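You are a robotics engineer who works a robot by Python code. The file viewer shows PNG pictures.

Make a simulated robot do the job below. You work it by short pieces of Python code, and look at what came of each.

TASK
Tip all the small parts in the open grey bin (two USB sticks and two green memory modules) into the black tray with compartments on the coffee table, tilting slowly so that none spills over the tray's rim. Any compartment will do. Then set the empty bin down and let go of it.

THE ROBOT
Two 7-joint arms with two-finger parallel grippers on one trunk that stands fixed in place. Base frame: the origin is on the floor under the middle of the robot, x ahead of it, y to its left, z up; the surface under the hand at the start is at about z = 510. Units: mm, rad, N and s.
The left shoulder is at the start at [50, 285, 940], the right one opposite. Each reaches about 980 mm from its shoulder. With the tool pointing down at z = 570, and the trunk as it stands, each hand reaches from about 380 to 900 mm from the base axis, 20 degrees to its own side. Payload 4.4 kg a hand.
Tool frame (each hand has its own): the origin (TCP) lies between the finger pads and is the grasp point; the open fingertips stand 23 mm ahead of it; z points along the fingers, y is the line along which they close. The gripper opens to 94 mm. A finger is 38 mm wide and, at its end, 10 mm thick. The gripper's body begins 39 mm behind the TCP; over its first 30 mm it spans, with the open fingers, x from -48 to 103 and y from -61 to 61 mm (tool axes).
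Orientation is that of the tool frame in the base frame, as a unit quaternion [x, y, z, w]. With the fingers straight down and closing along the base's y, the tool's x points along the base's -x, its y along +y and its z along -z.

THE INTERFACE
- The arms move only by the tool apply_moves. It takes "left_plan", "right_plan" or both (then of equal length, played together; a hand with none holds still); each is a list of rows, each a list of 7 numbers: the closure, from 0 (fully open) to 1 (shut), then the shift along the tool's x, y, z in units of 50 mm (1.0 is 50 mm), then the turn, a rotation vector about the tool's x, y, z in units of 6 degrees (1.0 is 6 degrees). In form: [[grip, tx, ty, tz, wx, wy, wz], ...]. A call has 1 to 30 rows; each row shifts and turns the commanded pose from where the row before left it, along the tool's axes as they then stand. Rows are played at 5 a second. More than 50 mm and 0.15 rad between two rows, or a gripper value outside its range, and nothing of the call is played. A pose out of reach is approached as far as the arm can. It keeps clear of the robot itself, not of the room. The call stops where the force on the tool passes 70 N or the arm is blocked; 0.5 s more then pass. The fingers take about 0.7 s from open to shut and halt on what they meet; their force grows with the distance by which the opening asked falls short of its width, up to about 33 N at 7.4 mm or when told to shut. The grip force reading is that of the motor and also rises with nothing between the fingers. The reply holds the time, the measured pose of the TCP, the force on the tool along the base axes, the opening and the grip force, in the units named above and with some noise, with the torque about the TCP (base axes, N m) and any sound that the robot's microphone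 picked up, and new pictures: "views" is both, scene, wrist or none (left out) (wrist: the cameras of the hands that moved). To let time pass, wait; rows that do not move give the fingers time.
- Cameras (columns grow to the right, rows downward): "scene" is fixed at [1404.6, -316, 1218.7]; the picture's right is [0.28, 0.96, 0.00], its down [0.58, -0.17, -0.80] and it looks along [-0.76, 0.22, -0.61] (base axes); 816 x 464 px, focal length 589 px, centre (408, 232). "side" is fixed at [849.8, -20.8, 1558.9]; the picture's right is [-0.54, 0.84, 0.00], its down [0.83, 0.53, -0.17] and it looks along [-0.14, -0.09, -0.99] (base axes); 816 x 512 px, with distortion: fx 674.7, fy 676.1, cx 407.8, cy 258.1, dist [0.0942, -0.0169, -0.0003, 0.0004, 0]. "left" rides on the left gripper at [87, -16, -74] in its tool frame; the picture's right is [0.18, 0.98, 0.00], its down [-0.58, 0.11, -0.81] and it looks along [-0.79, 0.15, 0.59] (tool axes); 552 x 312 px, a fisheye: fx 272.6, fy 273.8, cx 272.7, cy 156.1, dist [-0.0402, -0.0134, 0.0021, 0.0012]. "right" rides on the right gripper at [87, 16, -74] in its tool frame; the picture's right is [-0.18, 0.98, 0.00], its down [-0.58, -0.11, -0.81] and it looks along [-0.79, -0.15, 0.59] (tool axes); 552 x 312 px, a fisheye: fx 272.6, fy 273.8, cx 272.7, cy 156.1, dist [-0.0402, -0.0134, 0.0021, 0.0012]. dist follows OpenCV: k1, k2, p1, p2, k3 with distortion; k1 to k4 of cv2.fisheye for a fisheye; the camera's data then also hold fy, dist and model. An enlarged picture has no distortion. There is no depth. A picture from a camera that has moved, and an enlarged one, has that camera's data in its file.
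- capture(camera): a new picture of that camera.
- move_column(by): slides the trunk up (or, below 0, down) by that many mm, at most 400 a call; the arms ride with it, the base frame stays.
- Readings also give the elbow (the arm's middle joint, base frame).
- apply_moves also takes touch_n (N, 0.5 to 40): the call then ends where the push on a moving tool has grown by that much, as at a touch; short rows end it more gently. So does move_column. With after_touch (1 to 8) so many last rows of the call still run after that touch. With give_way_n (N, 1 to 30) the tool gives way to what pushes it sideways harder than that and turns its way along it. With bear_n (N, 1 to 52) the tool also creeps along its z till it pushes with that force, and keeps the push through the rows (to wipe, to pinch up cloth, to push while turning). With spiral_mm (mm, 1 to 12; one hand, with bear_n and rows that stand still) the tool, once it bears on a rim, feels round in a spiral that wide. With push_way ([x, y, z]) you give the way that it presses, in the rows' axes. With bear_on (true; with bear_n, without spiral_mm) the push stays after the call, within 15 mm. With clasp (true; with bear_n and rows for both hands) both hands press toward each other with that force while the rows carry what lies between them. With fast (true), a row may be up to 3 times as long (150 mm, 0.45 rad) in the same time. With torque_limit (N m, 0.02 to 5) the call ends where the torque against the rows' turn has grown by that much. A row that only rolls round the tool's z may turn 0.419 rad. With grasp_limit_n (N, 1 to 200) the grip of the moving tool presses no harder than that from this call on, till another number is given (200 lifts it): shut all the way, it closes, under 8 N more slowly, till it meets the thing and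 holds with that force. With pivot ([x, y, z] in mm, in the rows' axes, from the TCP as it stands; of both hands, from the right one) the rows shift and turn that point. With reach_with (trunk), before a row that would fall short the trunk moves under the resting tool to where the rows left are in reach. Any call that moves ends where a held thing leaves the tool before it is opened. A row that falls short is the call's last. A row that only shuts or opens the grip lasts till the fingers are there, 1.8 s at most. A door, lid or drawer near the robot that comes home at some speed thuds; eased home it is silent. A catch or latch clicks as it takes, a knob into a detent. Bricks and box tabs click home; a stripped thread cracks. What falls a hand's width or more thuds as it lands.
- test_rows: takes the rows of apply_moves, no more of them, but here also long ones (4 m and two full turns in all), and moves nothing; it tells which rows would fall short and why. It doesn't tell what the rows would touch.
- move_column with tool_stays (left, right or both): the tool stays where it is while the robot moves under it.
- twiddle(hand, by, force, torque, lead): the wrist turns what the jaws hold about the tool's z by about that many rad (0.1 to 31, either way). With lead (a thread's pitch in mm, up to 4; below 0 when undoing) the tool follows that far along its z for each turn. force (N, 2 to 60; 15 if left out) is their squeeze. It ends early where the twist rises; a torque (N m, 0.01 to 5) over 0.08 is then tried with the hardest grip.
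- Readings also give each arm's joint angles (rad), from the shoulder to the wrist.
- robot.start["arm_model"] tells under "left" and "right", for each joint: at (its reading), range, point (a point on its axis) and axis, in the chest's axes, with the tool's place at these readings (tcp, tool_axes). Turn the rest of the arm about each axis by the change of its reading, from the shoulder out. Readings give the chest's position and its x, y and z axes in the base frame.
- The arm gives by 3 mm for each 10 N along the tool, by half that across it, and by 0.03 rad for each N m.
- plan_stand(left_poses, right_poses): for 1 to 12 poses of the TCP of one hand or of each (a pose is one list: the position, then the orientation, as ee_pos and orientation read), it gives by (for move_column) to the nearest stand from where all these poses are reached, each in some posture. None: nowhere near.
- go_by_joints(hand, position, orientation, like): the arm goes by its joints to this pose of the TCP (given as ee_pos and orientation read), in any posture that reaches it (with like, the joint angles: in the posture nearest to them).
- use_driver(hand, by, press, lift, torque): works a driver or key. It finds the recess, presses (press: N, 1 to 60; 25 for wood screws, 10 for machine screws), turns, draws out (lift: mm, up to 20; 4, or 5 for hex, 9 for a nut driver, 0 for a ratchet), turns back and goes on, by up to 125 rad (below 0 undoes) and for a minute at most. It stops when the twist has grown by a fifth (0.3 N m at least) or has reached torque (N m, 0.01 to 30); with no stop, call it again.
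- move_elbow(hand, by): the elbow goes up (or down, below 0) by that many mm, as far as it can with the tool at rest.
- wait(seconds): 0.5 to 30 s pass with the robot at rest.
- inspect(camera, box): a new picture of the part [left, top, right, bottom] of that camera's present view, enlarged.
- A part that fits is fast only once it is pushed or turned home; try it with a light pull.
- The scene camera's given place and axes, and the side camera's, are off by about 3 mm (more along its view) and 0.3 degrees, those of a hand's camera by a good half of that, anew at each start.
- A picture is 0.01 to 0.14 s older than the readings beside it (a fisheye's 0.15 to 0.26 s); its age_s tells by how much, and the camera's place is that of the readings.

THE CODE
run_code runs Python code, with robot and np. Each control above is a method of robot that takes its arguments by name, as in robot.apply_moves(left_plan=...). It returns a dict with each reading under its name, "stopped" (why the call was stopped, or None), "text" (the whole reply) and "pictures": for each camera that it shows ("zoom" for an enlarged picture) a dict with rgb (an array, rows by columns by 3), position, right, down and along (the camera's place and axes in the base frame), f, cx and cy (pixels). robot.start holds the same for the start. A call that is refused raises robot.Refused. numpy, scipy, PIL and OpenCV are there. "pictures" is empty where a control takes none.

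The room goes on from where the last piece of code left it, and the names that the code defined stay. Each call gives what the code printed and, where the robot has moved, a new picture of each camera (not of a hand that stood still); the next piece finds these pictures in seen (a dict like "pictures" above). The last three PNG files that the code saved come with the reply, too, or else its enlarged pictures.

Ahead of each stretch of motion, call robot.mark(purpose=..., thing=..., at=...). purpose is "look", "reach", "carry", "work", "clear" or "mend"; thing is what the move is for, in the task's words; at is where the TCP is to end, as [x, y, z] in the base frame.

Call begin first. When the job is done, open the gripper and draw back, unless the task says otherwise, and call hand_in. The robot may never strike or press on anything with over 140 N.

Request:
begin()

```text
The code runs in /workdir/runs/start0.
time_s: 0.0
left_ee_pos: [672.6, 238.6, 838.8]
left_orientation: [-0.001, 1.0, 0.0, 0.0]
left_contact_force: [-0.1, 0.0, -1.1]
left_moment: [-0.01, -0.02, 0.01]
left_gripper_width: 94.2
left_finger_force: 0.1
left_joint angles: [1.255, 0.539, -0.925, 1.503, 1.237, -2.011, 0.799]
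left_elbow: [403.7, 486.5, 837.7]
right_ee_pos: [588.1, -394.4, 845.2]
right_orientation: [-0.001, 1.0, 0.0, 0.0]
right_contact_force: [0.0, -0.1, 0.6]
right_moment: [0.0, 0.0, -0.01]
right_gripper_width: 93.9
right_finger_force: 0.0
right_joint angles: [1.237, 0.972, -0.958, 1.761, -1.698, 1.93, -2.433]
right_elbow: [292.9, -623.9, 869.2]
trunk travel left (down, up): [-19.0, 544.0]
chest position: [0.3, 0.4, 939.9]
chest axes: [[1.0, 0.0004, 0.0], [-0.0004, 1.0, 0.0], [0.0, 0.0, 1.0]]
at 0 s; pictures: scene, right, left, side
```

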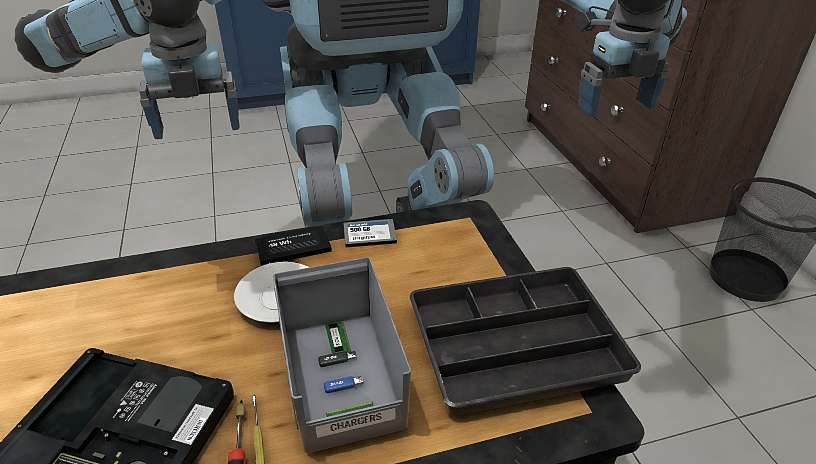

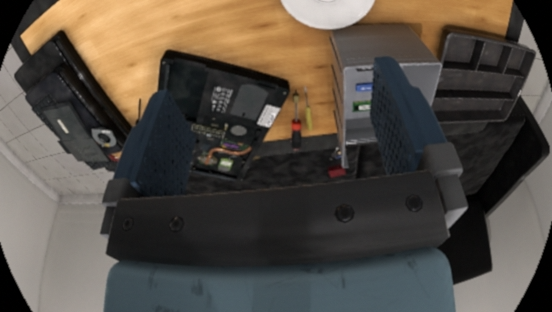

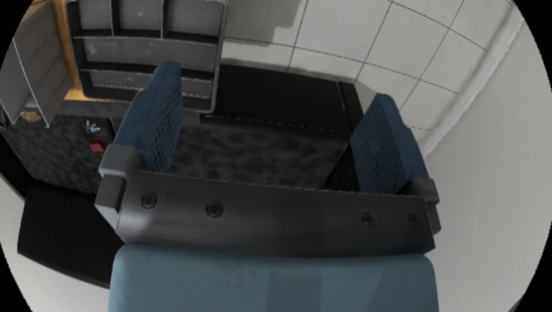

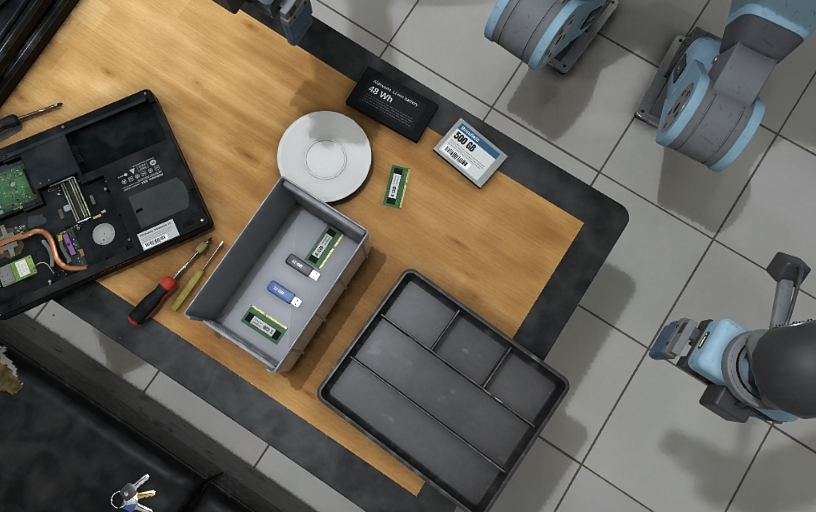

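```python
print(robot.start.keys())
for k,v in robot.start['pictures'].items():
    print(k,{a:(b if a!='rgb' else b.shape) for a,b in v.items()})
print(robot.start['arm_model'])
z1=robot.inspect(camera='side',box=[170,160,400,390])
z2=robot.inspect(camera='scene',box=[240,240,460,464])
z3=robot.inspect(camera='side',box=[300,250,590,512])
for z in (z1,z2,z3):
    print({a:(b if a!='rgb' else b.shape) for a,b in z['pictures']['zoom'].items()})
```

```text
dict_keys(['stopped', 'text', 'time_s', 'left_ee_pos', 'left_orientation', 'left_contact_force', 'left_moment', 'left_gripper_width', 'left_finger_force', 'left_joint angles', 'left_elbow', 'right_ee_pos', 'right_orientation', 'right_contact_force', 'right_moment', 'right_gripper_width', 'right_finger_force', 'right_joint angles', 'right_elbow', 'trunk travel left (down, up)', 'chest position', 'chest axes', 'pictures', 'arm_model'])
scene {'position': array([1404.6, -316. , 1218.7]), 'right': array([0.2757, 0.9613, 0.    ]), 'down': array([ 0.5831, -0.1672, -0.795 ]), 'along': array([-0.7642,  0.2192, -0.6066]), 'f': 588.8, 'cx': 408.0, 'cy': 232.0, 'age_s': 0.097, 'rgb': (464, 816, 3)}
right {'position': array([ 503.6, -379.4,  921. ]), 'right': array([1.850e-01, 9.827e-01, 1.000e-04]), 'down': array([ 0.581 , -0.1094,  0.8065]), 'along': array([ 0.7926, -0.1491, -0.5912]), 'f': 272.6, 'cx': 272.7, 'cy': 156.1, 'fy': 273.8, 'dist': array([-0.0402, -0.0134,  0.0021,  0.0012]), 'model': 'fisheye', 'age_s': 0.219, 'rgb': (312, 552, 3)}
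left {'position': array([586.7, 223.3, 912.6]), 'right': array([-0.1858,  0.9826, -0.001 ]), 'down': array([0.5819, 0.1108, 0.8058]), 'along': array([ 0.7918,  0.1491, -0.5923]), 'f': 272.6, 'cx': 272.7, 'cy': 156.1, 'fy': 273.8, 'dist': array([-0.0402, -0.0134,  0.0021,  0.0012]), 'model': 'fisheye', 'age_s': 0.203, 'rgb': (312, 552, 3)}
side {'position': array([ 849.8,  -20.8, 1558.9]), 'right': array([-0.5419,  0.8405,  0.    ]), 'down': array([ 0.8281,  0.5339, -0.1712]), 'along': array([-0.1439, -0.0928, -0.9852]), 'f': 674.7, 'cx': 407.8, 'cy': 258.1, 'fy': 676.1, 'dist': array([ 0.0942, -0.0169, -0.0003,  0.0004,  0.    ]), 'model': 'radial', 'age_s': 0.12, 'rgb': (512, 816, 3)}
{'left': {'at': [1.25402, 0.53948, -0.92485, 1.5022, 1.23674, -2.0101, 0.79988], 'range': [[-1.15192, 2.96706], [-0.40143, 2.56563], [-2.56563, 2.56563], [0.03491, 2.51327], [-2.86234, 2.86234], [-2.00713, 2.00713], [-3.00197, 3.00197]], 'point': [[50.0, 209.4, 0.0], [50.0, 285.0, 0.0], [152.7, 349.7, -33.7], [404.0, 487.1, -103.3], [500.3, 415.3, -54.9], [672.2, 238.9, 60.7], [672.2, 239.0, 5.7]], 'axis': [[0.0, -1.0, 0.0], [0.3114, 0.0, 0.9503], [-0.8153, -0.5137, 0.2672], [0.0452, -0.5165, -0.8551], [-0.6319, 0.6483, -0.4249], [-0.7162, -0.6979, 0.0002], [0.0004, -0.0002, 1.0]], 'slides': [False, False, False, False, False, False, False], 'tcp': [672.1, 239.0, -101.3], 'tool_axes': [[-1.0, -0.0015, 0.0004], [-0.0015, 1.0, 0.0002], [-0.0004, 0.0002, -1.0]]}, 'right': {'at': [1.23796, 0.97232, -0.95731, 1.76121, -1.6989, 1.93103, -2.43386], 'range': [[-1.15192, 2.96706], [-0.40143, 2.56563], [-2.56563, 2.56563], [0.03491, 2.51327], [-2.86234, 2.86234], [-2.00713, 2.00713], [-3.00197, 3.00197]], 'point': [[50.0, -209.4, 0.0], [50.0, -285.0, 0.0], [117.1, -389.1, -23.2], [290.2, -622.8, -70.8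], [394.8, -559.4, -28.1], [588.1, -393.8, 67.7], [588.1, -393.8, 12.7]], 'axis': [[0.0, -1.0, 0.0], [-0.3267, 0.0, -0.9451], [0.5325, -0.8262, -0.1841], [-0.1824, -0.3244, 0.9282], [0.7109, 0.6087, 0.3524], [-0.6504, 0.7596, 0.0], [0.0, -0.0001, -1.0]], 'slides': [False, False, False, False, False, False, False], 'tcp': [588.1, -393.8, -94.3], 'tool_axes': [[-1.0, -0.0003, 0.0], [-0.0003, 1.0, -0.0001], [0.0, -0.0001, -1.0]]}}
{'position': array([ 849.8,  -20.8, 1558.9]), 'right': array([-0.5419,  0.8405,  0.    ]), 'down': array([ 0.8281,  0.5339, -0.1712]), 'along': array([-0.1439, -0.0928, -0.9852]), 'f': 1503.3, 'cx': 678.8, 'cy': 217.5, 'age_s': 0.12, 'rgb': (510, 816, 3)}
{'position': array([1404.6, -316. , 1218.7]), 'right': array([0.2757, 0.9613, 0.    ]), 'down': array([ 0.5831, -0.1672, -0.795 ]), 'along': array([-0.7642,  0.2192, -0.6066]), 'f': 1219.7, 'cx': 528.1, 'cy': -16.6, 'age_s': 0.097, 'rgb': (464, 816, 3)}
{'position': array([ 849.8,  -20.8, 1558.9]), 'right': array([-0.5419,  0.8405,  0.    ]), 'down': array([ 0.8281,  0.5339, -0.1712]), 'along': array([-0.1439, -0.0928, -0.9852]), 'f': 1332.3, 'cx': 335.5, 'cy': 15.8, 'age_s': 0.12, 'rgb': (510, 816, 3)}
at 0 s; pictures: 002_zoom.png, 003_zoom.png, 004_zoom.png
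```

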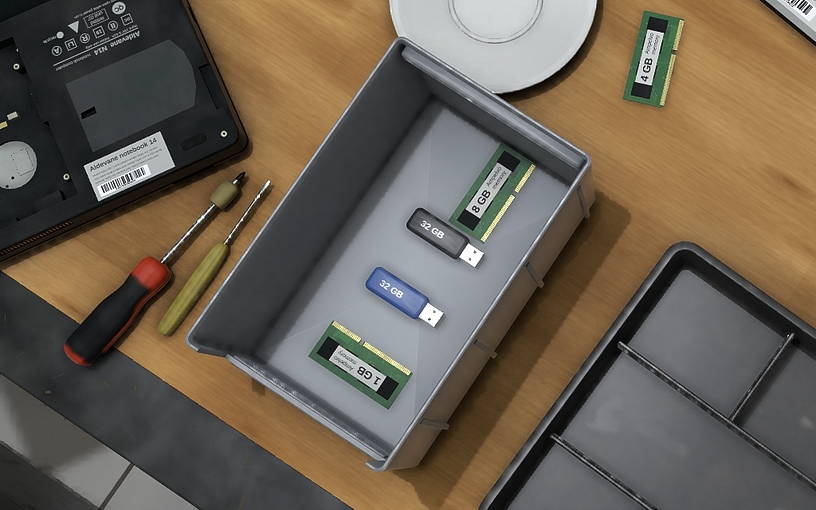

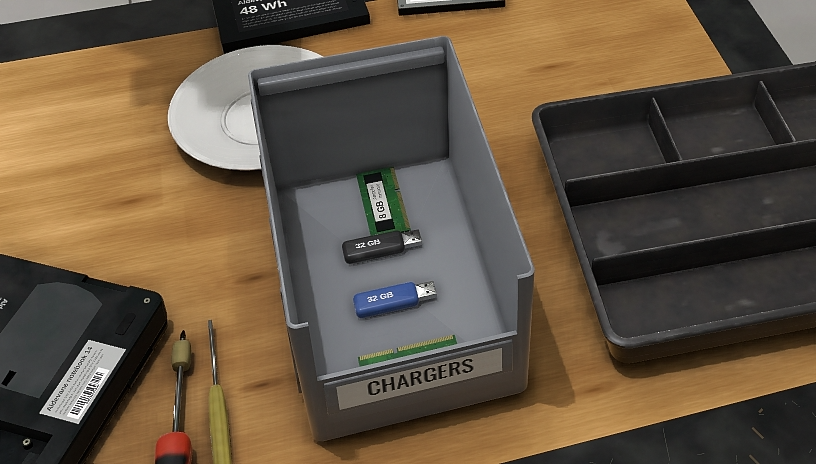

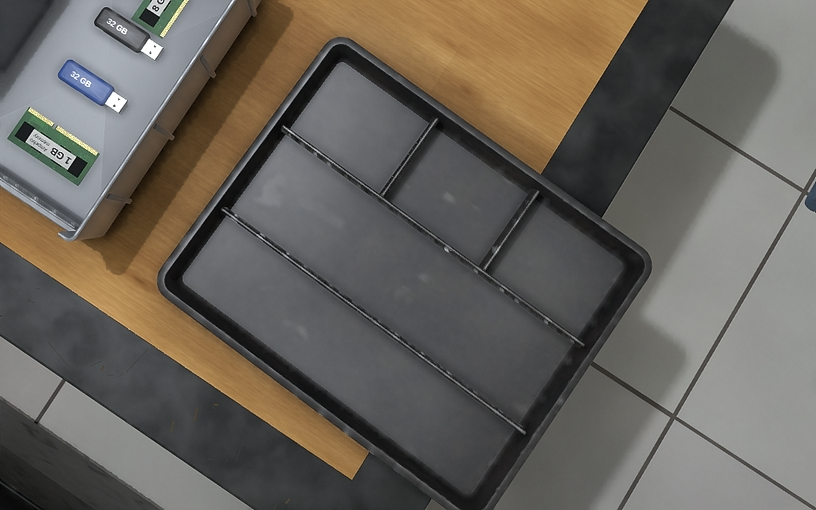

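```python
from PIL import Image
import cv2
Z={}
def zoom(name,cam,box):
    p=robot.inspect(camera=cam,box=box)['pictures']['zoom']; Z[name]=p
    Image.fromarray(p['rgb']).save(name+'.png'); return p
def ray(p,u,v):
    if 'dist' in p and p.get('model')=='fisheye':
        K=np.array([[p['f'],0,p['cx']],[0,p['fy'],p['cy']],[0,0,1]])
        x,y=cv2.fisheye.undistortPoints(np.array([[[u,v]]],float),K,np.array(p['dist']))[0,0]
    elif 'dist' in p:
        K=np.array([[p['f'],0,p['cx']],[0,p['fy'],p['cy']],[0,0,1]])
        x,y=cv2.undistortPoints(np.array([[[u,v]]],float),K,np.array(p['dist']))[0,0]
    else:
        x=(u-p['cx'])/p['f']; y=(v-p['cy'])/p.get('fy',p['f'])
    d=p['along']+x*p['right']+y*p['down']
    return np.array(p['position'],float),d/np.linalg.norm(d)
def onz(p,u,v,z):
    o,d=ray(p,u,v); return o+d*(z-o[2])/d[2]
def tri(*obs):
    A=np.zeros((3,3));b=np.zeros(3);R=[]
    for p,u,v in obs:
        o,d=ray(p,u,v);M=np.eye(3)-np.outer(d,d);A+=M;b+=M@o;R.append((o,M))
    x=np.linalg.solve(A,b)
    return x.round(1),[round(float(np.linalg.norm(M@(x-o))),1) for o,M in R]
def proj(p,X):
    X=np.atleast_2d(X)-p['position']
    c=np.stack([X@p['right'],X@p['down'],X@p['along']],1)
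    K=np.array([[p['f'],0,p['cx']],[0,p.get('fy',p['f']),p['cy']],[0,0,1]])
    if p.get('model')=='fisheye':
        return cv2.fisheye.projectPoints(c[None],np.zeros(3),np.zeros(3),K,np.array(p['dist']))[0][0]
    return cv2.projectPoints(c,np.zeros(3),np.zeros(3),K,np.array(p.get('dist',np.zeros(5))))[0][:,0]
S1=z1['pictures']['zoom'];C1=z2['pictures']['zoom'];S3=z3['pictures']['zoom']
for n,a,b in [('back -y top',(401,39),(250,72)),('back +y top',(590,158),(446,37)),('front -y top',(189,343),(288,326)),('front +y top',(383,470),(533,273))]:
    print(n,tri((S1,*a),(C1,*b)))
zoom('a','scene',[280,350,430,464]);zoom('b','scene',[260,245,400,345]);zoom('c','side',[175,290,310,385])
```

```text
back -y top (array([ 712.1, -323.8,  630.6]), [3.2, 3.2])
back +y top (array([ 711.4, -178.6,  630. ]), [2.7, 2.7])
front -y top (array([ 943.1, -324.1,  630.9]), [4.3, 4.3])
front +y top (array([ 942.3, -177.7,  628.4]), [2.5, 2.5])
at 0 s; pictures: a.png, b.png, c.png
```

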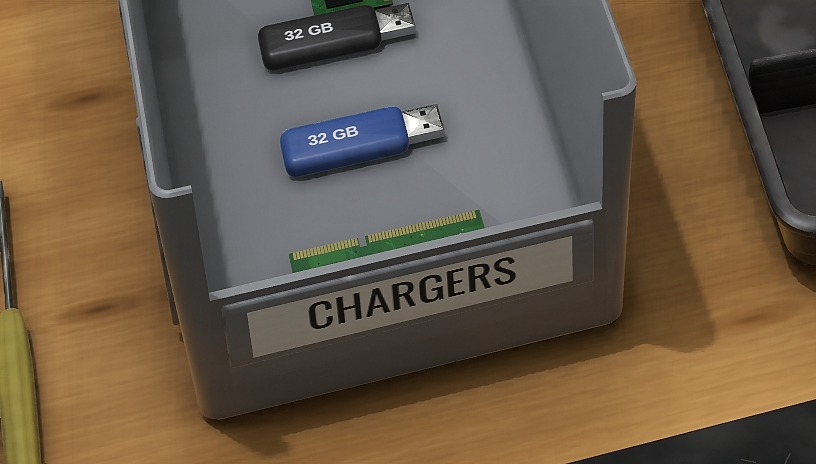

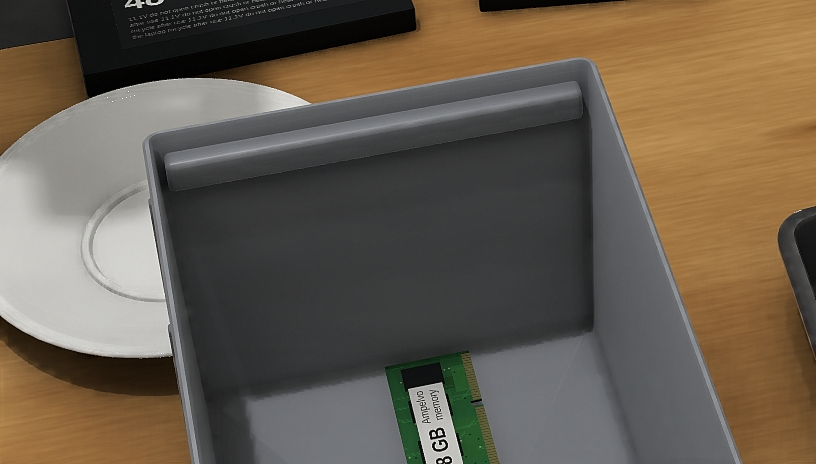

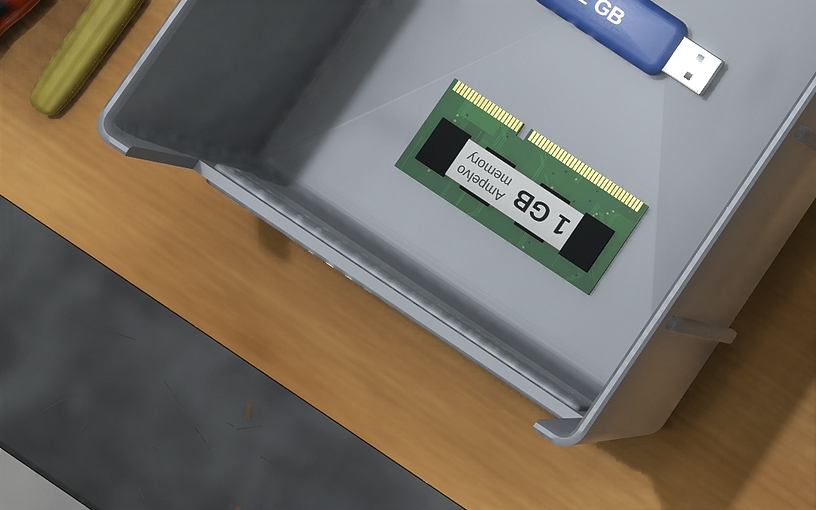

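```python
A,B,Cc=Z['a'],Z['b'],Z['c']
for n,a,b in [('lip -y',(199,167),(211,298)),('lip +y',(580,417),(601,207)),('wing -y',(128,150),(191,190)),('wing +y',(536,426),(604,95))]:
    print(n,tri((Cc,*a),(A,*b)))
print('mod corners',tri((Cc,456,79),(A,290,254)),tri((Cc,649,206),(A,481,210)))
print('usb tip',tri((Cc,724,62),(A,438,104)),tri((Cc,701,95),(A,443,132)))
print('bottom',onz(A,212,419,510),onz(A,620,320,510),onz(Cc,660,430,510))
sc=robot.start['pictures']['scene'];sd=robot.start['pictures']['side']
T=zoom('t','scene',[400,255,650,430])
zoom('d','side',[200,310,290,380]);zoom('e','side',[270,170,385,275])
```

```text
lip -y (array([ 942.8, -314. ,  575.1]), [2.7, 2.7])
lip +y (array([ 942.1, -189. ,  573.7]), [1.9, 1.9])
wing -y (array([ 944. , -314.9,  630.7]), [2.1, 2.1])
wing +y (array([ 944.3, -187.8,  631.3]), [2.4, 2.4])
mod corners (array([ 887.9, -285.1,  512.8]), [2.8, 2.8]) (array([ 887.9, -217.5,  512.2]), [2.6, 2.6])
usb tip (array([ 841.9, -222.3,  516.8]), [2.9, 2.9]) (array([ 853.3, -222.9,  514.9]), [3.0, 3.0])
bottom [ 940.38300425 -322.80294163  510.        ] [ 941.46977004 -184.44828855  510.        ] [ 939.54017313 -176.84688064  510.        ]
at 0 s; pictures: t.png, d.png, e.png
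```

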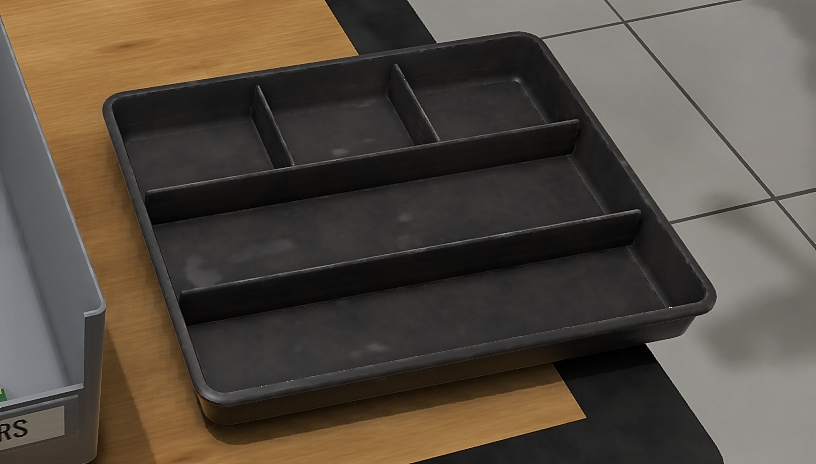

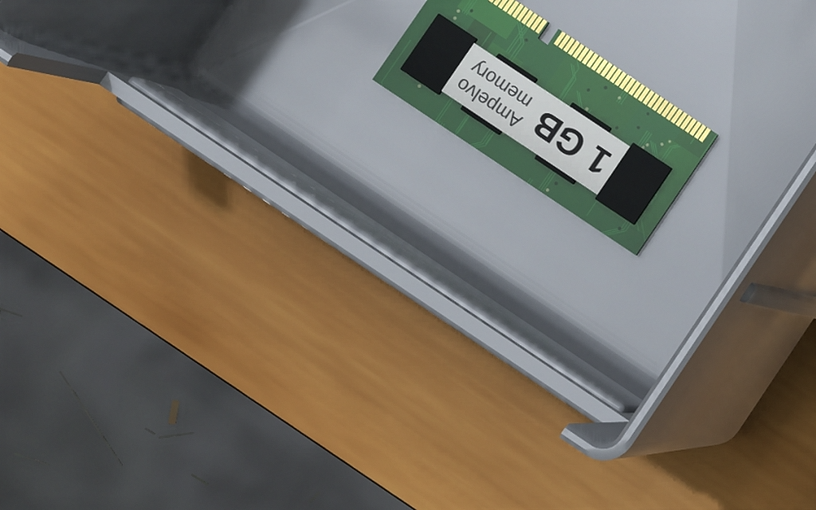

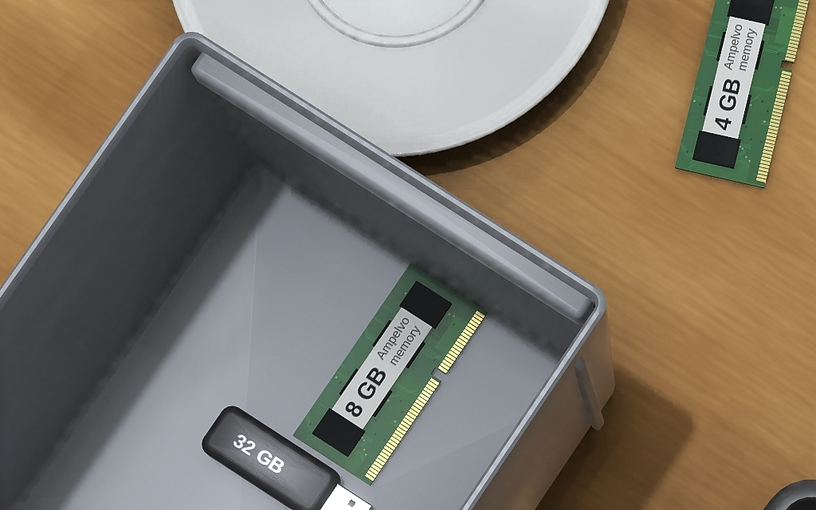

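```python
for n,a,b in [('div1 -y',(283,128),(147,193)),('div1 +y',(584,345),(578,121)),('div2 -y',(223,209),(181,293)),('div2 +y',(524,433),(640,211)),('s1',(437,119),(257,86)),('s2',(537,192),(395,64))]:
    print(n,tri((S3,*a),(T,*b)))
for n,a,b in [('c back -y',(337,38),(106,98)),('c back +y',(651,264),(535,34)),('c front -y',(158,284),(205,402))]:
    print(n,tri((S3,*a),(T,*b)))
print(onz(T,714,305,548))
for uv in [(588,217),(543,286),(496,356),(448,427)]: print('rib bottom',onz(S1,*uv,512).round(1))
def ony(p,u,v,y):
    o,d=ray(p,u,v); return o+d*(y-o[1])/d[1]
for uv in [(579,188),(527,266),(474,343),(421,421)]: print('rib top',onz(S1,*uv,610).round(1))
zoom('f','right',[320,50,400,180]);zoom('g','left',[0,30,90,140]);zoom('h','scene',[265,270,325,430])
```

```text
div1 -y (array([ 794.3, -106.9,  536.8]), [3.6, 3.6])
div1 +y (array([807.9, 171.6, 534.7]), [3.3, 3.3])
div2 -y (array([ 870.6, -111.3,  536. ]), [3.4, 3.4])
div2 +y (array([886.3, 167. , 535.9]), [3.0, 3.0])
s1 (array([724.3, -11.1, 536.4]), [3.5, 3.5])
s2 (array([730.2,  82.4, 537.4]), [3.6, 3.6])
c back -y (array([ 713.9, -109.2,  541.9]), [3.2, 3.2])
c back +y (array([730.1, 182.8, 539.4]), [3.0, 3.0])
c front -y (array([ 943.3, -121.9,  537.1]), [3.9, 3.9])
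[965.89714702 157.1616162  548.        ]
rib bottom [ 731.4 -173.6  512. ]
rib bottom [ 789.5 -173.   512. ]
rib bottom [ 848.  -173.3  512. ]
rib bottom [ 906.6 -173.8  512. ]
rib top [ 729.8 -174.5  610. ]
rib top [ 790.  -174.5  610. ]
rib top [ 848.9 -175.3  610. ]
rib top [ 907.3 -175.8  610. ]
at 0 s; pictures: f.png, g.png, h.png
```

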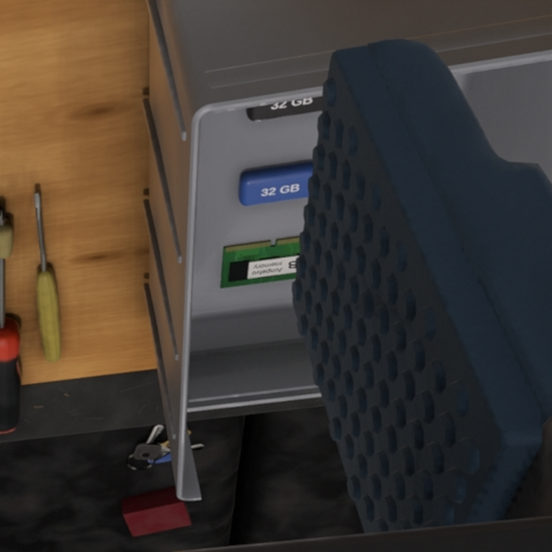

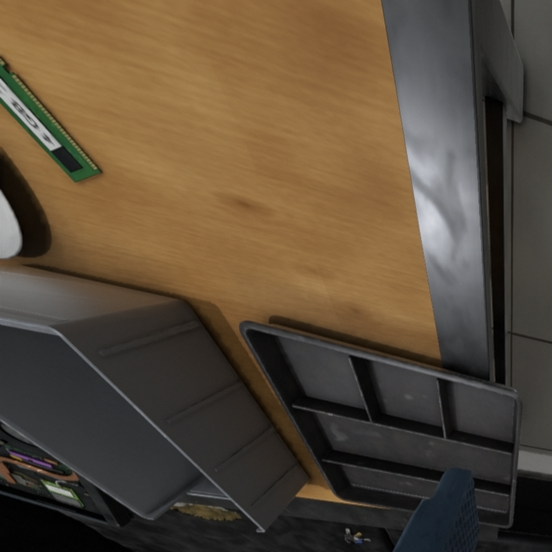

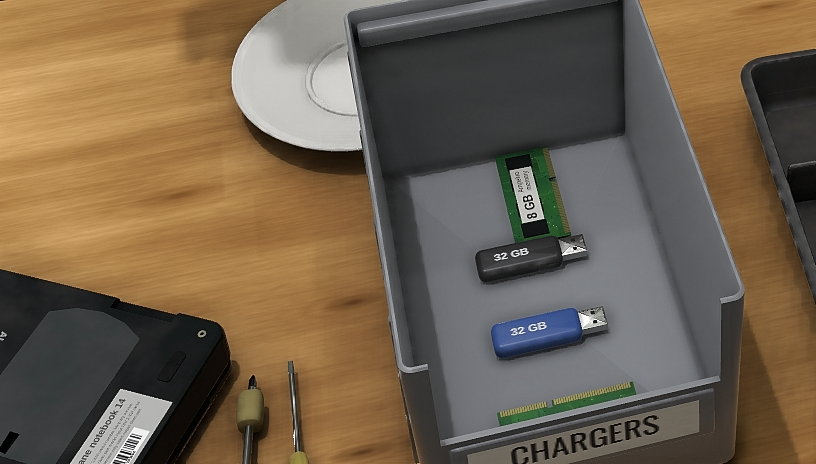

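```python
F=zoom('f2','right',[335,105,385,155])
def enh(p,box,name,s=3):
    im=p['rgb'][box[1]:box[3],box[0]:box[2]].astype(float)
    lo,hi=np.percentile(im,[2,98]); im=np.clip((im-lo)/(hi-lo),0,1)*255
    Image.fromarray(im.astype(np.uint8)).resize((im.shape[1]*s,im.shape[0]*s),Image.BICUBIC).save(name)
enh(Z['f'],[150,270,350,450],'f3.png',4)
D2=zoom('d2','side',[250,340,290,375])
enh(D2,[250,100,620,420],'d3.png',3)
```

```text
at 0 s; pictures: f3.png, d2.png, d3.png
```

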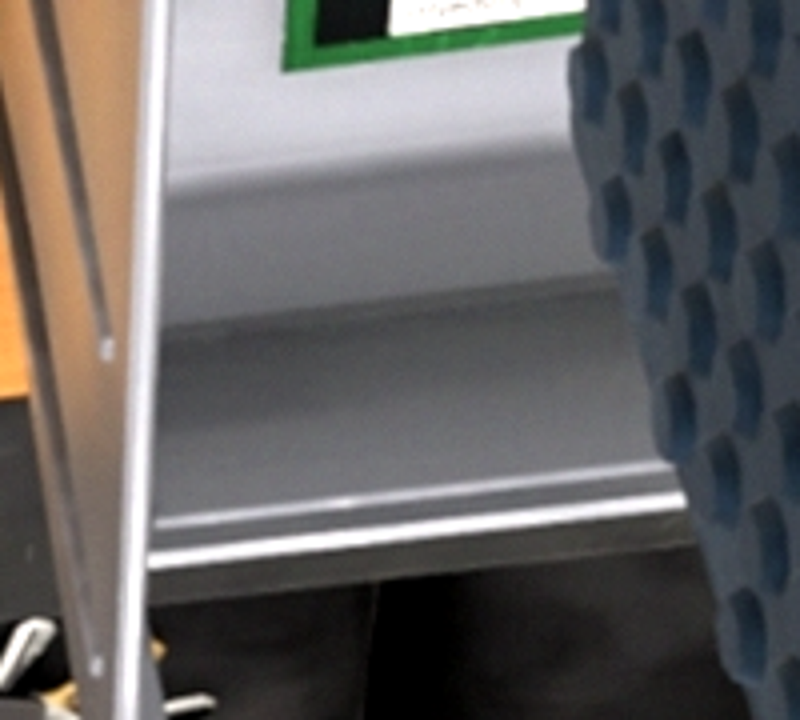

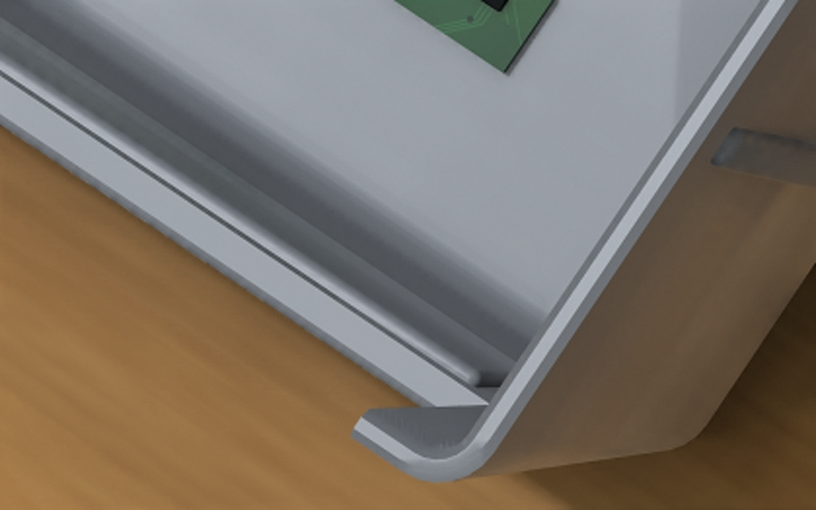

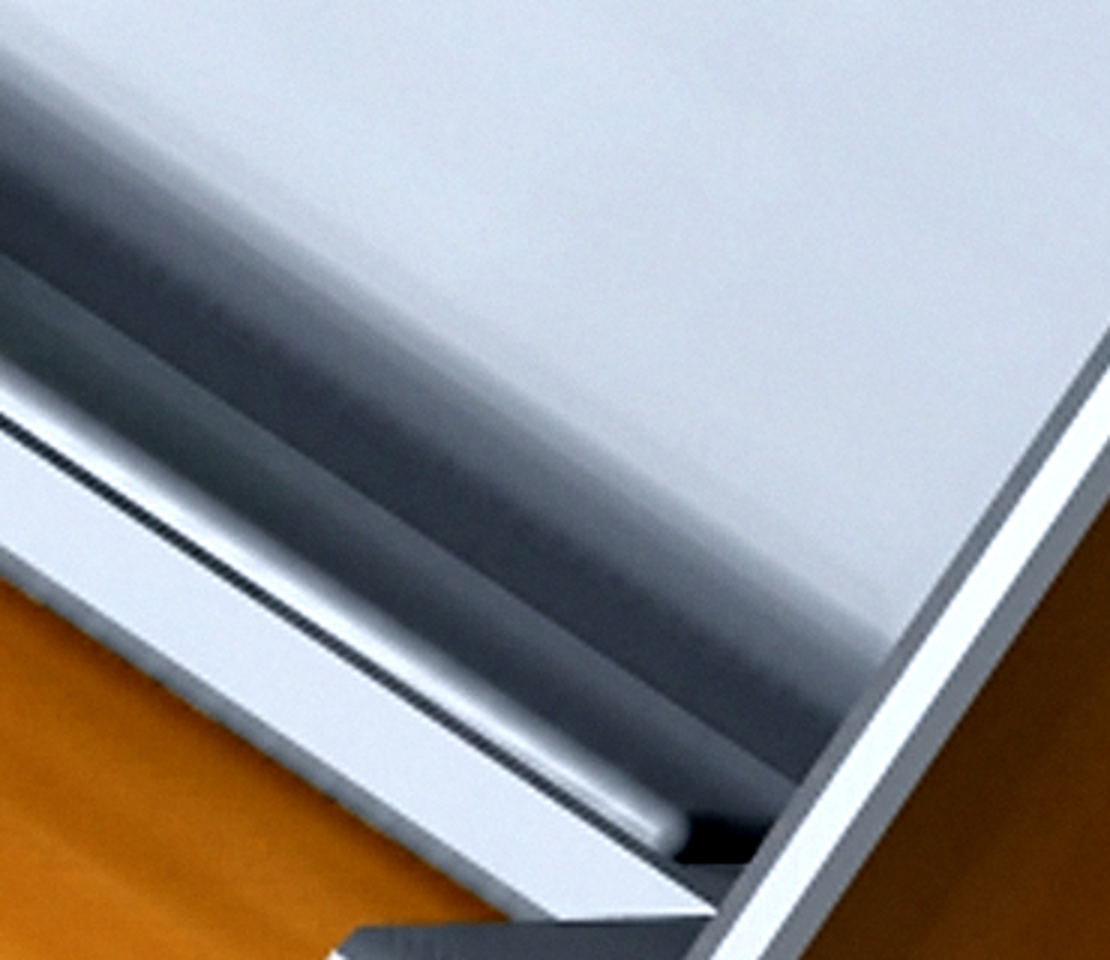

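```python
from scipy.spatial.transform import Rotation as Rot, Slerp
from scipy.interpolate import PchipInterpolator, CubicSpline
for uv in [(184,137),(178,260),(176,357),(174,437)]: print('rib -y',onz(Z['f'],*uv,611).round(1))
for uv in [(196,110),(180,497),(188,300)]: print('rim -y',onz(Z['f'],*uv,630).round(1))
Rx=lambda a:Rot.from_euler('x',a,degrees=True);Ry=lambda a:Rot.from_euler('y',a,degrees=True);Rz=lambda a:Rot.from_euler('z',a,degrees=True)
Rdown=Rot.from_quat([0,1,0,0])
def pose(r): return np.array(r['right_ee_pos'],float),Rot.from_quat(r['right_orientation'])
def mkrows(p0,R0,poses,grip):
    rows=[];g=np.broadcast_to(grip,(len(poses),))
    for (p,R),gi in zip(poses,g):
        rows.append([float(gi)]+list(map(float,R0.inv().apply(p-p0)/50))+list(map(float,np.degrees((R0.inv()*R).as_rotvec())/6)))
        p0,R0=p,R
    return rows
LIP0=np.array([943,-251,575.])
PG=np.array([761,-324.5,610.]);RG=Ry(-10)*Rdown
print(RG.apply([0,0,1]))
def tool(lip,yaw,tilt):
    Rb=Rz(yaw)*Ry(tilt); return np.array(lip)+Rb.apply(PG-LIP0),Rb*RG
corners=np.array([[x,y,z] for x in(710,945) for y in(-327,-175) for z in (510,631)])-LIP0
keys=[([943,-251,575],0,0),([943,-251,640],0,0),([915,-230,645],-45,0),([825,-130,640],-93,3),([832,-65,630],-93,25),([838,0,615],-93,50),([840,40,595],-93,75),([840,48,575],-93,95),([840,48,578],-93,115),([840,48,590],-93,130),([840,48,625],-93,145)]
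P=[(PG+[-10,0,70],RG)]+[tool(*k) for k in keys]
for k in keys:
    p,R=tool(*k);w=p-R.apply([0,0,162]);c=np.array(k[0])+(Rz(k[1])*Ry(k[2])).apply(corners)
    print(k,'tcp',p.round(),'wrist',w.round(),round(np.linalg.norm(w-[50,-285,940])),'bin minz',c[:,2].min().round(),'maxy',c[:,1].max().round(),'cam',(p+R.apply([87,16,-74])).round())
p0,R0=pose(robot.start)
print(robot.test_rows(right_plan=mkrows(p0,R0,P,0.5))['text'])
```

```text
rib -y [ 744.7 -324.2  611. ]
rib -y [ 805.4 -324.9  611. ]
rib -y [ 866.2 -324.4  611. ]
rib -y [ 928. -324.  611.]
rim -y [ 719.8 -324.   630. ]
rim -y [ 955.  -323.3  630. ]
rim -y [ 809.8 -323.8  630. ]
[ 0.17364818  0.         -0.98480775]
([943, -251, 575], 0, 0) tcp [ 761. -324.  610.] wrist [ 733. -324.  770.] 705 bin minz 510.0 maxy -175.0 cam [ 662. -308.  668.]
([943, -251, 640], 0, 0) tcp [ 761. -324.  675.] wrist [ 733. -324.  835.] 692 bin minz 575.0 maxy -175.0 cam [ 662. -308.  733.]
([915, -230, 645], -45, 0) tcp [ 734. -153.  680.] wrist [ 714. -133.  840.] 689 bin minz 580.0 maxy -12.0 cam [676. -72. 738.]
([825, -130, 640], -93, 3) tcp [761.  54. 684.] wrist [762.  73. 845.] 803 bin minz 575.0 maxy 110.0 cam [782. 148. 747.]
([832, -65, 630], -93, 25) tcp [766.  89. 739.] wrist [764.  47. 895.] 789 bin minz 570.0 maxy 177.0 cam [786. 153. 833.]
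([838, 0, 615], -93, 50) tcp [769.  94. 777.] wrist [764. -10. 901.] 766 bin minz 572.0 maxy 203.0 cam [786. 112. 890.]
([840, 40, 595], -93, 75) tcp [767.  57. 780.] wrist [760. -89. 848.] 742 bin minz 576.0 maxy 167.0 cam [782.  26. 890.]
([840, 48, 575], -93, 95) tcp [764.   1. 753.] wrist [ 755. -160.  767.] 737 bin minz 568.0 maxy 117.0 cam [776. -66. 846.]
([840, 48, 578], -93, 115) tcp [761. -57. 728.] wrist [ 753. -213.  686.] 751 bin minz 553.0 maxy 112.0 cam [ 772. -151.  793.]
([840, 48, 590], -93, 130) tcp [759. -92. 707.] wrist [ 752. -232.  626.] 771 bin minz 552.0 maxy 103.0 cam [ 769. -200.  745.]
([840, 48, 625], -93, 145) tcp [ 758. -117.  701.] wrist [ 752. -231.  586.] 788 bin minz 578.0 maxy 91.0 cam [ 768. -232.  710.]
every row is in reach
at 0 s; pictures: scene, side
```

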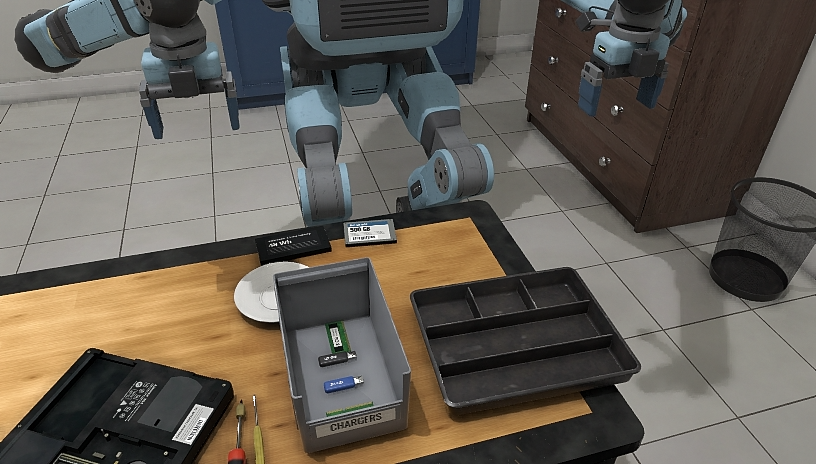

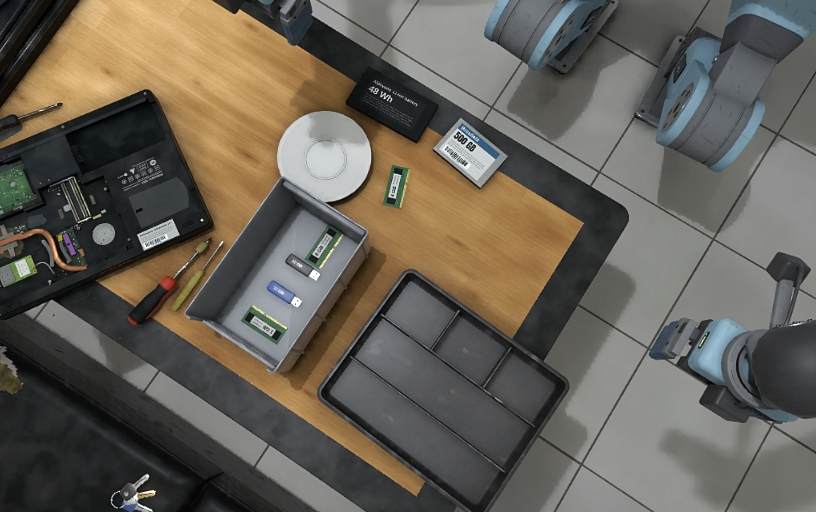

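```python
print(tri((S1,401,39),(C1,250,72),(Z['f'],196,110)),tri((S1,189,343),(C1,288,326),(Z['f'],180,497)))
print(onz(S1,401,39,630),onz(S1,189,343,630),onz(C1,250,72,630),onz(C1,288,326,630))
def ease(n): 
    t=np.arange(1,n+1)/n; return t*t*(3-2*t)
def show(r):
    print(r['stopped'],r['time_s'],r['right_ee_pos'],r['right_orientation'],'F',r['right_contact_force'],'M',r['right_moment'],'w',r['right_gripper_width'],r['right_finger_force'],r['right_joint angles'],r['right_elbow'])
PG=np.array([768,-324.,610.])
pre=PG-RG.apply([0,0,62])
p0,R0=pose(robot.start)
c1=pre-RG.apply([0,0,110]);sl=Slerp([0,1],Rot.concatenate([R0,RG]))
s=ease(11)
P=[((1-t)**2*p0+2*t*(1-t)*c1+t*t*pre,sl(t)) for t in s]
robot.mark(purpose='reach',thing='open grey bin',at=PG.tolist())
r=robot.apply_moves(right_plan=mkrows(p0,R0,P,0.55*s),views='none');show(r)
H=zoom('h1','right',[130,0,420,200])
```

```text
(array([ 714.7, -323.8,  634.1]), [4.4, 2.9, 2.0]) (array([ 944.6, -323.8,  634.9]), [5.0, 4.2, 1.6])
[ 713.00925487 -320.69982266  630.        ] [ 944.40285835 -320.12950535  630.        ] [ 709.24964752 -326.74748523  630.        ] [ 940.19407344 -328.05773674  630.        ]
None 2.6 [757.8, -323.7, 671.3] [0.0, 0.996, 0.0, 0.084] F [-0.3, -0.2, 0.4] M [0.0, 0.0, -0.02] w 44.0 0.0 [1.243, 0.639, -1.271, 1.241, -1.944, 1.436, -2.574] [382.4, -518.9, 832.9]
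at 3 s; pictures: scene, right, side, h1.png
```

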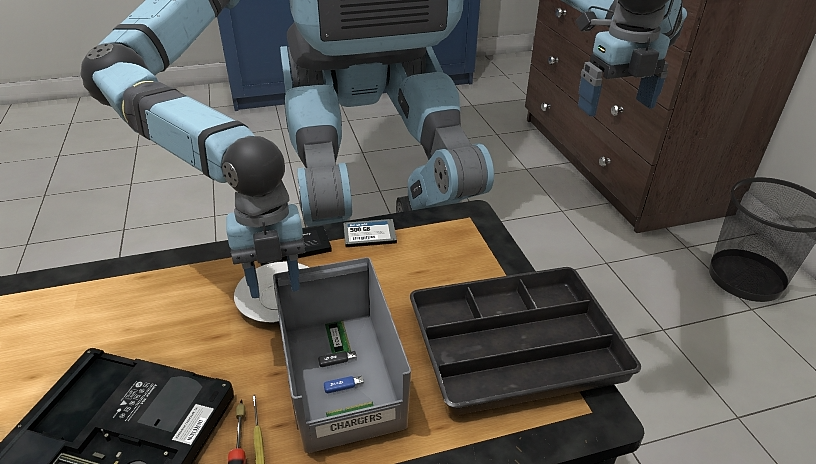

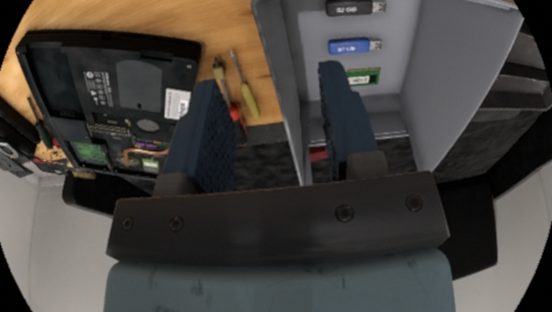

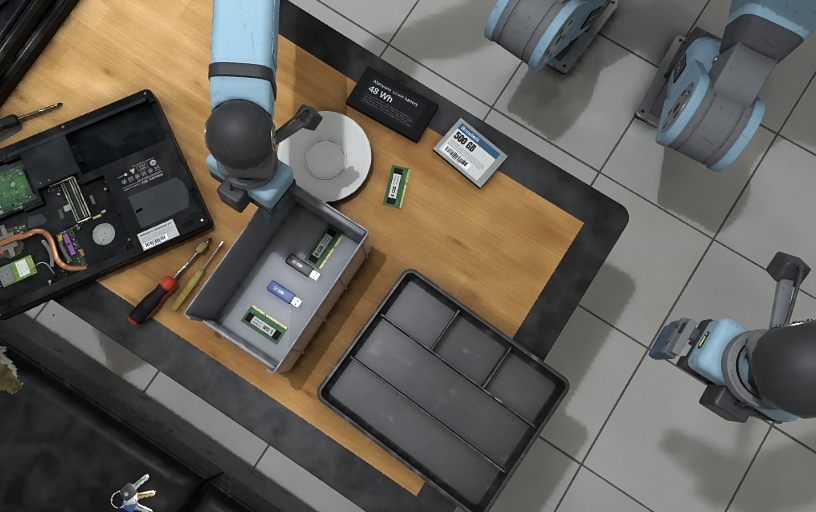

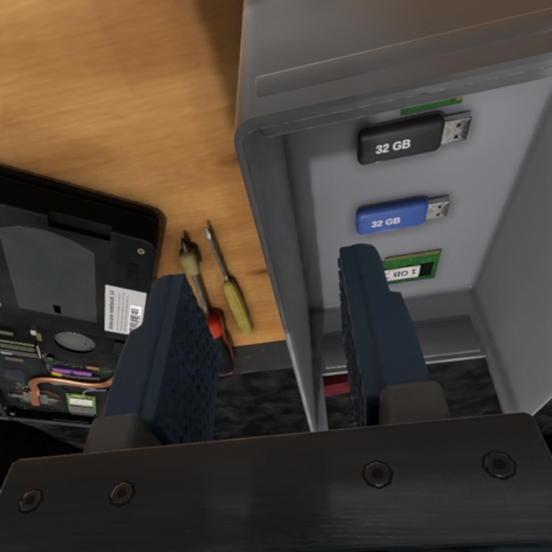

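```python
print(tri((S1,401,39),(C1,250,72),(H,240,127)))
for z in (630,634):
    print([onz(H,*uv,z).round(1) for uv in [(240,127),(240,150),(275,290),(310,428)]])
```

```text
(array([ 713.5, -323.4,  632.7]), [3.4, 3.3, 0.9])
[array([ 716. , -323.9,  630. ]), array([ 721.5, -325.4,  630. ]), array([ 776.6, -325.6,  630. ]), array([ 928.9, -326.1,  630. ])]
[array([ 713.8, -323.4,  634. ]), array([ 719.1, -324.7,  634. ]), array([ 772., -325.,  634.]), array([ 918.4, -325.4,  634. ])]
at 3 s; pictures: none, as the robot has not moved
```

```python
PG=np.array([768,-324.,611.])
p0,R0=pose(r);sl=Slerp([0,1],Rot.concatenate([R0,RG]));s=ease(6)
P=[(p0+(PG-p0)*t,sl(t)) for t in s]
rows=mkrows(p0,R0,P,0.55+0.2*s)+[[g,0,0,0,0,0,0] for g in (0.85,0.93,1,1,1)]
r=robot.apply_moves(right_plan=rows,views='none');show(r)
rg=r
zoom('g1','scene',[210,200,430,464]);
```

```text
None 5.6 [767.4, -325.1, 610.6] [0.0, 0.996, 0.008, 0.093] F [-0.1, -0.2, 1.8] M [0.55, 0.0, 0.13] w 2.9 33.0 [1.18, 0.602, -1.286, 1.15, -1.963, 1.323, -2.615] [381.1, -505.4, 810.6]
at 6 s; pictures: scene, right, side, g1.png
```

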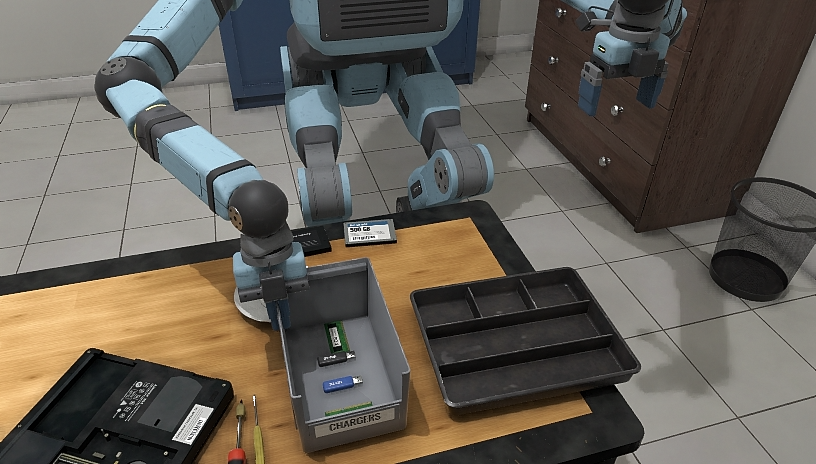

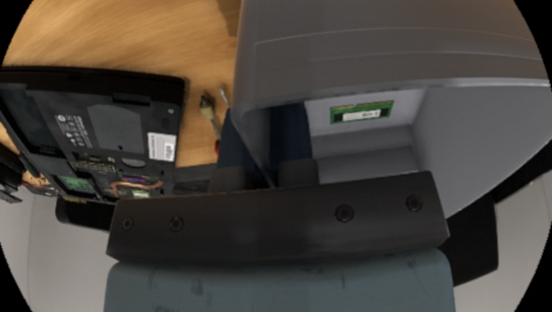

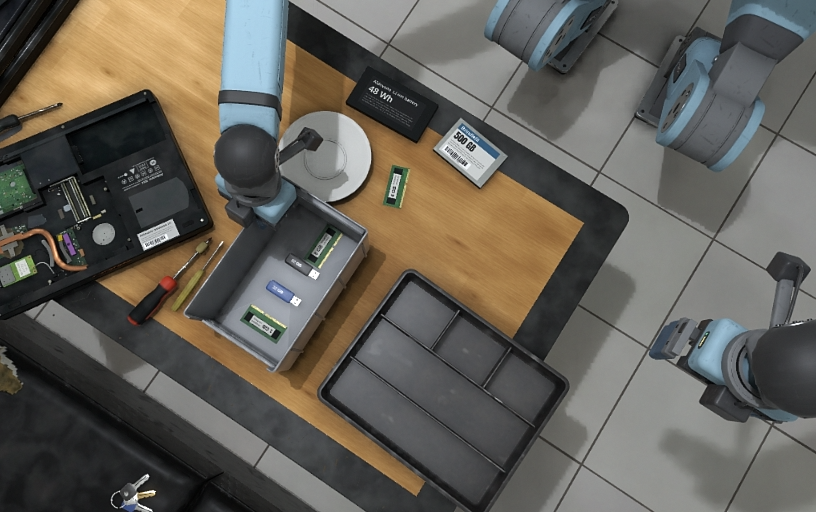

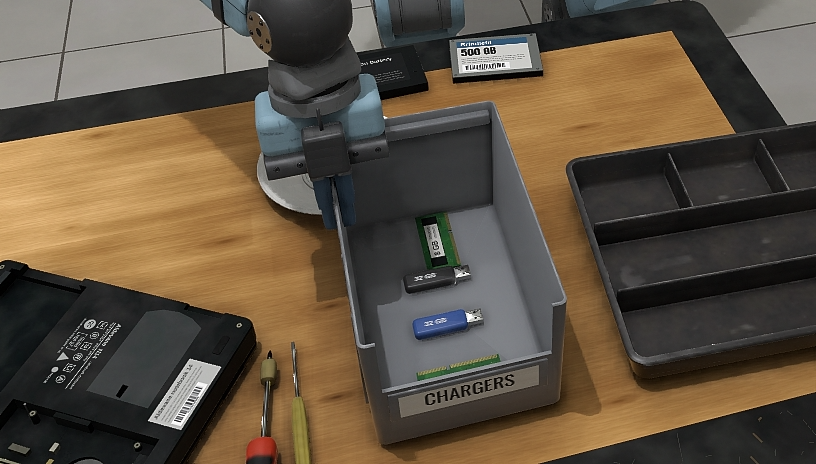

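```python
hg=seen['right']
robot.mark(purpose='carry',thing='open grey bin',at=[761,45,680])
p0,R0=pose(r);s=ease(7)
Rl=Rx(1.5)*RG;sl=Slerp([0,1],Rot.concatenate([R0,Rl]))
P=[(p0+np.array([0,0,62])*t,sl(t)) for t in s]
r=robot.apply_moves(right_plan=mkrows(p0,R0,P,1),views='none');show(r)
L1=zoom('l1','scene',[210,170,430,464]);L2=zoom('l2','side',[150,150,400,400])
```

```text
None 7.5 [768.4, -323.3, 673.1] [0.001, 0.996, 0.006, 0.084] F [-0.8, -0.7, -3.4] M [-0.26, 0.2, 0.0] w 2.9 32.8 [1.255, 0.621, -1.272, 1.201, -1.927, 1.426, -2.597] [389.2, -511.8, 836.9]
at 7 s; pictures: scene, right, side, l1.png, l2.png
```

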